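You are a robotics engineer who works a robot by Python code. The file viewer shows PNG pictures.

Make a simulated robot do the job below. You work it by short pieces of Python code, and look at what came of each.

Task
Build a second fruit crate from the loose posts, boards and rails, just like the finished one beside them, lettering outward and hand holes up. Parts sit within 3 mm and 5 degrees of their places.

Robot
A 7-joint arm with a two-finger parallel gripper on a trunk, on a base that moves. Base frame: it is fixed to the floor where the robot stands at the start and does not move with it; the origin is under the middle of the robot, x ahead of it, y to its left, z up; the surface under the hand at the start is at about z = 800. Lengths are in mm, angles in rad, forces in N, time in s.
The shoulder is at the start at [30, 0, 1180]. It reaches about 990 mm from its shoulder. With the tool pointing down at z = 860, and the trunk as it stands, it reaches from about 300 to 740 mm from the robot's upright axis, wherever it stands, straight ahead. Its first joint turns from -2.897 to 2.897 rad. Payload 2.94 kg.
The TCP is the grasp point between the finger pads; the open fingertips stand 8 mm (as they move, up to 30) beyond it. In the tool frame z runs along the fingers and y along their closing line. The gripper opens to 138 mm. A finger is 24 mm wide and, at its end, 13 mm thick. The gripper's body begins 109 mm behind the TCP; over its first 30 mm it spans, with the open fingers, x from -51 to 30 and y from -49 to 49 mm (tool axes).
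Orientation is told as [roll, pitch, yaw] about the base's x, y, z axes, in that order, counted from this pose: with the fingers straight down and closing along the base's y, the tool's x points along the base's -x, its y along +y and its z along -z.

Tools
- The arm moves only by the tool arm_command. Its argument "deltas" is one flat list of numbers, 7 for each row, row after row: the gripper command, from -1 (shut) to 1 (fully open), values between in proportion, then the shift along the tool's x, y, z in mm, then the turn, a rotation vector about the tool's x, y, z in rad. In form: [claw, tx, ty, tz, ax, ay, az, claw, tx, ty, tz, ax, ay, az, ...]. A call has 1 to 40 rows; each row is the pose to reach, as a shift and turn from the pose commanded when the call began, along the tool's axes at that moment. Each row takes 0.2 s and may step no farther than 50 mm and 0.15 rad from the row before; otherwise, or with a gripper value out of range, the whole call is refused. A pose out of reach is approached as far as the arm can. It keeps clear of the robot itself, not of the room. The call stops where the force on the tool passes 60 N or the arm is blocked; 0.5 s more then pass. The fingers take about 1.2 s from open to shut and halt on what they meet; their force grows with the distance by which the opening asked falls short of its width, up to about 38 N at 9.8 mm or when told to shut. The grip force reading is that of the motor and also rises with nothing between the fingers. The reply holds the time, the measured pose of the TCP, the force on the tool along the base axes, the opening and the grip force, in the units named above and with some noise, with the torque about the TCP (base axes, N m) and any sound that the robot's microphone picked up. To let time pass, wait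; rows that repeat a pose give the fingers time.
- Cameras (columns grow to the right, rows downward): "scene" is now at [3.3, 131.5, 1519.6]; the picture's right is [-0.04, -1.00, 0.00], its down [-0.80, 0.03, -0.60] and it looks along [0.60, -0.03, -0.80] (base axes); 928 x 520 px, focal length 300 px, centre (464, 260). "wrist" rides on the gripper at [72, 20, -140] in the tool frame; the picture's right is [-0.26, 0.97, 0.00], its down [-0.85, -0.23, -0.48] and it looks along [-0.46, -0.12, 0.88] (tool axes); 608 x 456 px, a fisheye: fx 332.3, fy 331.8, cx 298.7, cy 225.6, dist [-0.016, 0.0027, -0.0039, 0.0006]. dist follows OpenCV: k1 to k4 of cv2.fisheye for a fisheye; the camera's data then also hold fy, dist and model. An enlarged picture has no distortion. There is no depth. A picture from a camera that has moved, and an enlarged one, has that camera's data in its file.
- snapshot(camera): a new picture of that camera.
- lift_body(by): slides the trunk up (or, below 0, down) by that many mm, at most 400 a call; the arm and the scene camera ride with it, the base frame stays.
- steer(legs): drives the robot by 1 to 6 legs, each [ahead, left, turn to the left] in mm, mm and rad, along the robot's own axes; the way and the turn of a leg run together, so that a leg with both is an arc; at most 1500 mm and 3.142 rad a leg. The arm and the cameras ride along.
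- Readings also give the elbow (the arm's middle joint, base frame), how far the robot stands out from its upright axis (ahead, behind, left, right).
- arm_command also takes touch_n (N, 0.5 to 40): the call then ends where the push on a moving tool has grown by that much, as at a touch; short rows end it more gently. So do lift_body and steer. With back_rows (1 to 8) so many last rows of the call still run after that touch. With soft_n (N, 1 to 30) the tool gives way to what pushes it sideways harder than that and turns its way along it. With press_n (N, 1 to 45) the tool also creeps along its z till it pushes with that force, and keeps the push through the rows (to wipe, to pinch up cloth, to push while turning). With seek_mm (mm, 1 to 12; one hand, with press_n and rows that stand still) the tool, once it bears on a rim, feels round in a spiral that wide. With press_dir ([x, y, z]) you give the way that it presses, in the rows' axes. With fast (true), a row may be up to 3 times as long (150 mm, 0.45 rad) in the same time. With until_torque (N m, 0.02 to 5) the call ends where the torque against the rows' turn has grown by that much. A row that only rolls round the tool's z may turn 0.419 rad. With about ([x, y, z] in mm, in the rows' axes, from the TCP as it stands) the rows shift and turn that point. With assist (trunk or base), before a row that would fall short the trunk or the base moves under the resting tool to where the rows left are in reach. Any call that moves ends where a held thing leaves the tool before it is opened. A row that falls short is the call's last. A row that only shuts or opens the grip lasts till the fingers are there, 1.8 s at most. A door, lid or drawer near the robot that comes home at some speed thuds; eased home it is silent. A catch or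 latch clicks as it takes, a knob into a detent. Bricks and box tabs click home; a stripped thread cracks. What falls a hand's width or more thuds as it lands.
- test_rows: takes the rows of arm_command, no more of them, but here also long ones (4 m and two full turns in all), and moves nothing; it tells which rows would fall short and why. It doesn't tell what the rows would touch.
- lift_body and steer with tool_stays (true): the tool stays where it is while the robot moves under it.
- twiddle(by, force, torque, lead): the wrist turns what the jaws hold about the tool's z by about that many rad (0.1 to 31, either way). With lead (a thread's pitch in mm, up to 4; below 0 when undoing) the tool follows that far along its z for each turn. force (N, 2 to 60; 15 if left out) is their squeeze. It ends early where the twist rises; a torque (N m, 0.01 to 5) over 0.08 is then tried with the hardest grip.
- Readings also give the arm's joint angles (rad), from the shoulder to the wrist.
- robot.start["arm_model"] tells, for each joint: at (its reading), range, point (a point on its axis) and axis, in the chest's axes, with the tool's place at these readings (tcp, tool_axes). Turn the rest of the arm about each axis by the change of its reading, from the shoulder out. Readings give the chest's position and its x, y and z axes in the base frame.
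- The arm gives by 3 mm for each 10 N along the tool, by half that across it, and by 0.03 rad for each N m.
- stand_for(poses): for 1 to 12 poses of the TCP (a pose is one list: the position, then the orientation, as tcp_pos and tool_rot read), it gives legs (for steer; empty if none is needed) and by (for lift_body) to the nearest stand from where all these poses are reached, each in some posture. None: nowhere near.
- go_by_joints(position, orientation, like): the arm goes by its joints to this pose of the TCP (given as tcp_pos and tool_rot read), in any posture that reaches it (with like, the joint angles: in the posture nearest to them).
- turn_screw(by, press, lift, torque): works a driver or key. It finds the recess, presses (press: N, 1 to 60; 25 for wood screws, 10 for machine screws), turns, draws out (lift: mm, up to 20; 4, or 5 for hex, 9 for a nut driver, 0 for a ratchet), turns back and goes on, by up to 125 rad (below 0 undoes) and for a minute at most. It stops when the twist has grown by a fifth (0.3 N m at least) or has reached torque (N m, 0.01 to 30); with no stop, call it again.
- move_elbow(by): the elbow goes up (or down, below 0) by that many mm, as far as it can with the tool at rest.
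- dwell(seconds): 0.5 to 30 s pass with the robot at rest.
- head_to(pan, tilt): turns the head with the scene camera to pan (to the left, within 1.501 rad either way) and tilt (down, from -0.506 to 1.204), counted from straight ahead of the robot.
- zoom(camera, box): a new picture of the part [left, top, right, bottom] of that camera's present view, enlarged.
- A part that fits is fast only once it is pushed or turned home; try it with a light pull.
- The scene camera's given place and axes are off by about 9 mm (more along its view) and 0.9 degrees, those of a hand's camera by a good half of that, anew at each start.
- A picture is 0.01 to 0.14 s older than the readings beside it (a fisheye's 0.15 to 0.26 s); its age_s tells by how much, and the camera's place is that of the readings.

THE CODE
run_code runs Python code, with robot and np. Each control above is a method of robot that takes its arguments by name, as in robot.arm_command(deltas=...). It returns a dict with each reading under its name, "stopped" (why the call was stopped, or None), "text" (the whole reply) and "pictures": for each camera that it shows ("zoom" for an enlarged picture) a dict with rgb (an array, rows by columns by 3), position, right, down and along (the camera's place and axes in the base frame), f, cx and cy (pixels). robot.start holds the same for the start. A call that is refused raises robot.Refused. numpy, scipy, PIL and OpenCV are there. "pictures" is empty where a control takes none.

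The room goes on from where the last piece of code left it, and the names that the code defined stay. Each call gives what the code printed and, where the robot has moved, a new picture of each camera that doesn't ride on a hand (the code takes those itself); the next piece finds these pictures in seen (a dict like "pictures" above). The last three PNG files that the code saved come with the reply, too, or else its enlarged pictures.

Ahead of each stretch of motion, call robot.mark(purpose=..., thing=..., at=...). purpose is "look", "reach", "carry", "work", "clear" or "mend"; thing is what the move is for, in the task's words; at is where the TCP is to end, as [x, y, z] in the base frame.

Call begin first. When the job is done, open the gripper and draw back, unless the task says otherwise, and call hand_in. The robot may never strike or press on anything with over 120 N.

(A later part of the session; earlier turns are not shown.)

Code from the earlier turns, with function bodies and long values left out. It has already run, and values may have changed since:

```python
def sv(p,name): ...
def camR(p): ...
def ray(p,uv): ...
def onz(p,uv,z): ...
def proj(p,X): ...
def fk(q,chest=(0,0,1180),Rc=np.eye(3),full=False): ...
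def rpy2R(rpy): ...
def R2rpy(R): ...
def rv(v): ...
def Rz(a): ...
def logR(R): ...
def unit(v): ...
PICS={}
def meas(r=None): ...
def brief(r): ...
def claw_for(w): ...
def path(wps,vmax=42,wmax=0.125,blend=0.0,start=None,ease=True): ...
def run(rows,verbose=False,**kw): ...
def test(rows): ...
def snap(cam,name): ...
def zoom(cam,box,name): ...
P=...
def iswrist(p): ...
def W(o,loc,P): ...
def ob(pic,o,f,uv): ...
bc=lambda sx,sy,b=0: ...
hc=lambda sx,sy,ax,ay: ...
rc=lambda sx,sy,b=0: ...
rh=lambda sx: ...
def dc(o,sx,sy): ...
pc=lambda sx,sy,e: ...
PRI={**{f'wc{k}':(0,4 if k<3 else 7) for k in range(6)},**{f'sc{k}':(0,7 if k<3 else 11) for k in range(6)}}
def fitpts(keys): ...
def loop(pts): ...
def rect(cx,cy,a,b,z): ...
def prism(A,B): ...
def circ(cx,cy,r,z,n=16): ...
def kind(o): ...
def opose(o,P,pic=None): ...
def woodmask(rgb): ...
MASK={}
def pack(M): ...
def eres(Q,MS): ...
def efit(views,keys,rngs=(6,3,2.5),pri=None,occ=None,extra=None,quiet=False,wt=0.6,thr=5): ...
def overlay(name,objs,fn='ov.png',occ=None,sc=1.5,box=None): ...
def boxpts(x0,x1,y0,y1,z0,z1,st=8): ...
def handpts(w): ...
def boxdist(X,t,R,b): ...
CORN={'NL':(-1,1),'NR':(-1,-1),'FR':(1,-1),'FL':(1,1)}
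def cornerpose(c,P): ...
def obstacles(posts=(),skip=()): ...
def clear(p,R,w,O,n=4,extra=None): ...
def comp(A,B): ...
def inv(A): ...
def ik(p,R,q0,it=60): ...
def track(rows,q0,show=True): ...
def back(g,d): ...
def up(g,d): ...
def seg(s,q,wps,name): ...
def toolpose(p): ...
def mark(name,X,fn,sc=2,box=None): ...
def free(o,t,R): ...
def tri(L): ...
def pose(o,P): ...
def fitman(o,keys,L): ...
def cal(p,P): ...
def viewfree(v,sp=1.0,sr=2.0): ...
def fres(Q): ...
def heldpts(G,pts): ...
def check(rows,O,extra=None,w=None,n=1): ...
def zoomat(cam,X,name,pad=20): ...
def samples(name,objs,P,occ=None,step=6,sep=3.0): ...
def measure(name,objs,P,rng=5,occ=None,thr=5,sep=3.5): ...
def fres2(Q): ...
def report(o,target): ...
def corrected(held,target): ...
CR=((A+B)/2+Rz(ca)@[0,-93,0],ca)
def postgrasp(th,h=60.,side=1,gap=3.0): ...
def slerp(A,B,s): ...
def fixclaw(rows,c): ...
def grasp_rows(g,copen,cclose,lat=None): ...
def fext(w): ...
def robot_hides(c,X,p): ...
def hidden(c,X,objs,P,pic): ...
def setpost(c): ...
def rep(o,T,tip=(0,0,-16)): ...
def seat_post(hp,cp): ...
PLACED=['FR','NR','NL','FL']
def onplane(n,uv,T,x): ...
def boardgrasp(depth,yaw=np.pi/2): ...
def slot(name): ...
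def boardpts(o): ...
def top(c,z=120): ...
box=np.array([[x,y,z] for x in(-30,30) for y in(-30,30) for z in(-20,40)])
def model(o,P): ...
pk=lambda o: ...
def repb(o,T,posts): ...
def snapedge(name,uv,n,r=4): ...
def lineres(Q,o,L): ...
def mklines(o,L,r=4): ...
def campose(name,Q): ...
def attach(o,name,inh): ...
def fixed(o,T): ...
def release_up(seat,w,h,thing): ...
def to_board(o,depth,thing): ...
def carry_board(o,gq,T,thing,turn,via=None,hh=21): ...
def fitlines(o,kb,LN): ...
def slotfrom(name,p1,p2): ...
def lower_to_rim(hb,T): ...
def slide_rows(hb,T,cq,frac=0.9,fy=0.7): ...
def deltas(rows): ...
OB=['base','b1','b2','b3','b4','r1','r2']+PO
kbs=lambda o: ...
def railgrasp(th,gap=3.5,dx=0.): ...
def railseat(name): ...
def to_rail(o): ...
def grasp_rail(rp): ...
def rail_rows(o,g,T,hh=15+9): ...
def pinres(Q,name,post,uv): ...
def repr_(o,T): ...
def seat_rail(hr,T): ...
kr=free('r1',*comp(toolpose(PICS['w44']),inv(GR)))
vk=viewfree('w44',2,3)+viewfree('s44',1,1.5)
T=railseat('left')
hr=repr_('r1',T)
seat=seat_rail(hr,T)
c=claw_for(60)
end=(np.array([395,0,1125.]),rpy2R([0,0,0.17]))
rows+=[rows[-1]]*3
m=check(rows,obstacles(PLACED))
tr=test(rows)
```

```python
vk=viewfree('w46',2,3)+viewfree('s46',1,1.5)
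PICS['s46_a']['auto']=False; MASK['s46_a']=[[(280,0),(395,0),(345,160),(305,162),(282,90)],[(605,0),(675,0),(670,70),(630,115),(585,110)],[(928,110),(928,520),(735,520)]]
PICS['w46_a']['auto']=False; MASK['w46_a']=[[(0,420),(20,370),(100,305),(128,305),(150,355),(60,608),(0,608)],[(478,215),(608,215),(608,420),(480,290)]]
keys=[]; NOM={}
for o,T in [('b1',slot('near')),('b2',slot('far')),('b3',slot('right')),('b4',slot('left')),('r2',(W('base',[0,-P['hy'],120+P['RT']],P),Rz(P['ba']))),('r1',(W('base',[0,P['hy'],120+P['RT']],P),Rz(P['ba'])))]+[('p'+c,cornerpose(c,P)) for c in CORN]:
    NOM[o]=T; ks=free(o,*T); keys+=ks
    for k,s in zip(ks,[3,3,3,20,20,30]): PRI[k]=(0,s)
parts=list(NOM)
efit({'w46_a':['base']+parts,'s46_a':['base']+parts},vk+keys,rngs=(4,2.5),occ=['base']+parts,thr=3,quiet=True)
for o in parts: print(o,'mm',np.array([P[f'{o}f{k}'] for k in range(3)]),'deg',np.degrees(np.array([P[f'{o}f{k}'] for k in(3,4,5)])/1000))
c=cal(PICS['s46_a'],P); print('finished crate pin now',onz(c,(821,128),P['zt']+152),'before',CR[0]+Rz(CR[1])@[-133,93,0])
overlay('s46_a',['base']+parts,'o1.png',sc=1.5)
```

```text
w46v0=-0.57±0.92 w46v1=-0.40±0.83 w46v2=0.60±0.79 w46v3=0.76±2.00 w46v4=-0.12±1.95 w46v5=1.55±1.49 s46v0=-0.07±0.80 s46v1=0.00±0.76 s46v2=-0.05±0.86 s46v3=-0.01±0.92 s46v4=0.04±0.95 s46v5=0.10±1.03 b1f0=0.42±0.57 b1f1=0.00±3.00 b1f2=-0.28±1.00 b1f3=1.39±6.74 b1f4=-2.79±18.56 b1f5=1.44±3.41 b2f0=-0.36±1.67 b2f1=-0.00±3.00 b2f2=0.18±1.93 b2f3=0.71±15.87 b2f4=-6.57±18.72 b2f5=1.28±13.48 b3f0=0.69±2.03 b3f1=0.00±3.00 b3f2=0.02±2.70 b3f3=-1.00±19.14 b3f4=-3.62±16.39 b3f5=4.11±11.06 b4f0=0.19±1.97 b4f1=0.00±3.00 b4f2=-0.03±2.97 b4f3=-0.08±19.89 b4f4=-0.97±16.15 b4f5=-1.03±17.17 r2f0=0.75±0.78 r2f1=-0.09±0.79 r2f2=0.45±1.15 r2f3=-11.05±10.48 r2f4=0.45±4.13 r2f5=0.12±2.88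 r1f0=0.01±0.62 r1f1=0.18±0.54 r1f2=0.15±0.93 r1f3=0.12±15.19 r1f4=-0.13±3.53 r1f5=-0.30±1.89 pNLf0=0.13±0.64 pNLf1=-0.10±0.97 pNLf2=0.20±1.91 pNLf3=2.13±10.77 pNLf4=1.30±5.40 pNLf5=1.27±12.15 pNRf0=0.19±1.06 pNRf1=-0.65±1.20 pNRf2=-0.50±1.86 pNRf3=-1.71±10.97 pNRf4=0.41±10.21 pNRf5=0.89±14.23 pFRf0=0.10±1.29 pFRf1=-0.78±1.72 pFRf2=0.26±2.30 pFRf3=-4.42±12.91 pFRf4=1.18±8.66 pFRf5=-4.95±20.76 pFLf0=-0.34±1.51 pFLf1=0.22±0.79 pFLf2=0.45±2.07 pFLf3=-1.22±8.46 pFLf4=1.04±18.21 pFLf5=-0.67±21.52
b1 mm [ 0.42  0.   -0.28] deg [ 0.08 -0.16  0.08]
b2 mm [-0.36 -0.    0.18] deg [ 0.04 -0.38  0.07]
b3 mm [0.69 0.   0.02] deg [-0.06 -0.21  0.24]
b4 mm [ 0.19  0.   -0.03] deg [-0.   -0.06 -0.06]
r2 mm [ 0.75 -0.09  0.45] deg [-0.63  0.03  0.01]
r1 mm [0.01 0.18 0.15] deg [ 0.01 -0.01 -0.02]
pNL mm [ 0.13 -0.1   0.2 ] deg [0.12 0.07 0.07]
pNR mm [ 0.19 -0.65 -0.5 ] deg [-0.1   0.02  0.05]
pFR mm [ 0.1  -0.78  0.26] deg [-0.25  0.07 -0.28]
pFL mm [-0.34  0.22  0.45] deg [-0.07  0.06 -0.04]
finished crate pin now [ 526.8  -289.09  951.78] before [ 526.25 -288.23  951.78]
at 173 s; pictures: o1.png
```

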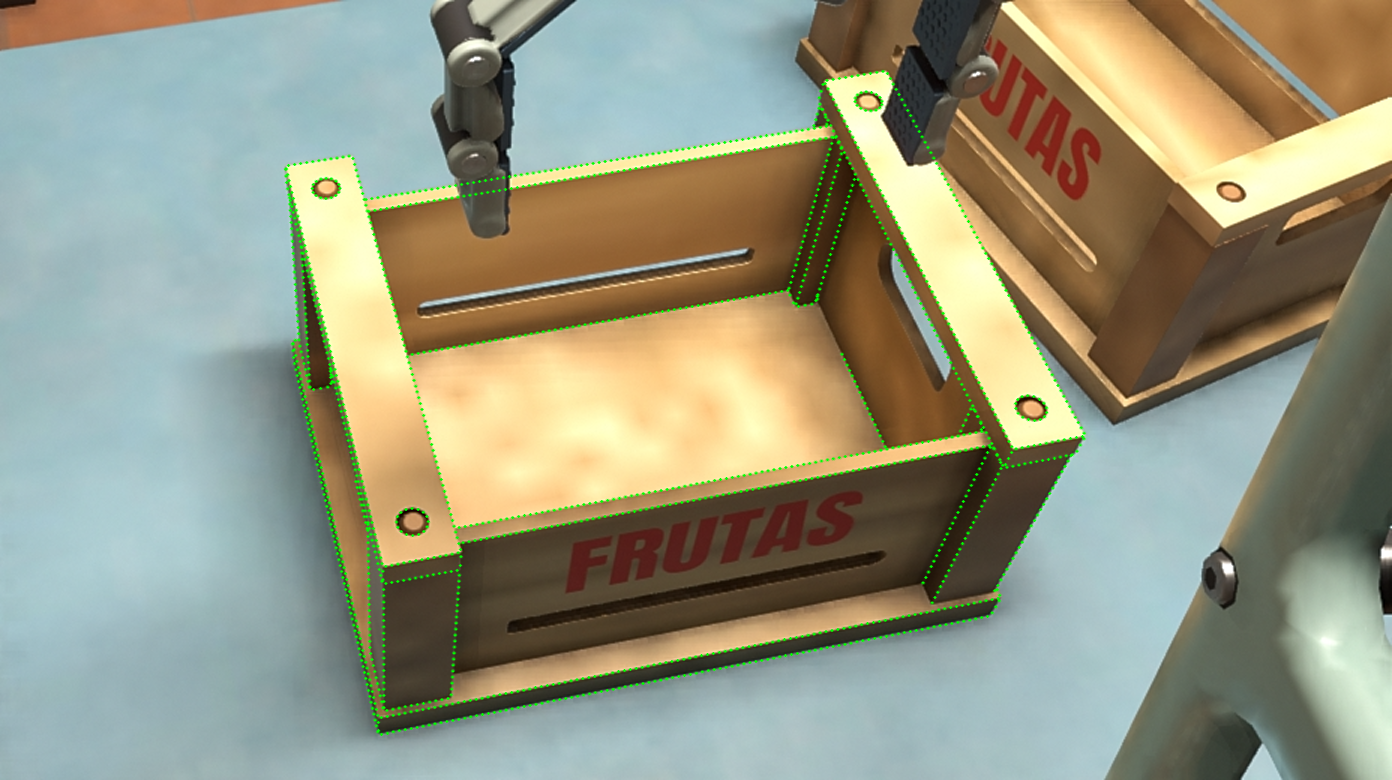

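Request:
hand_in()

```text
Handed in.
```

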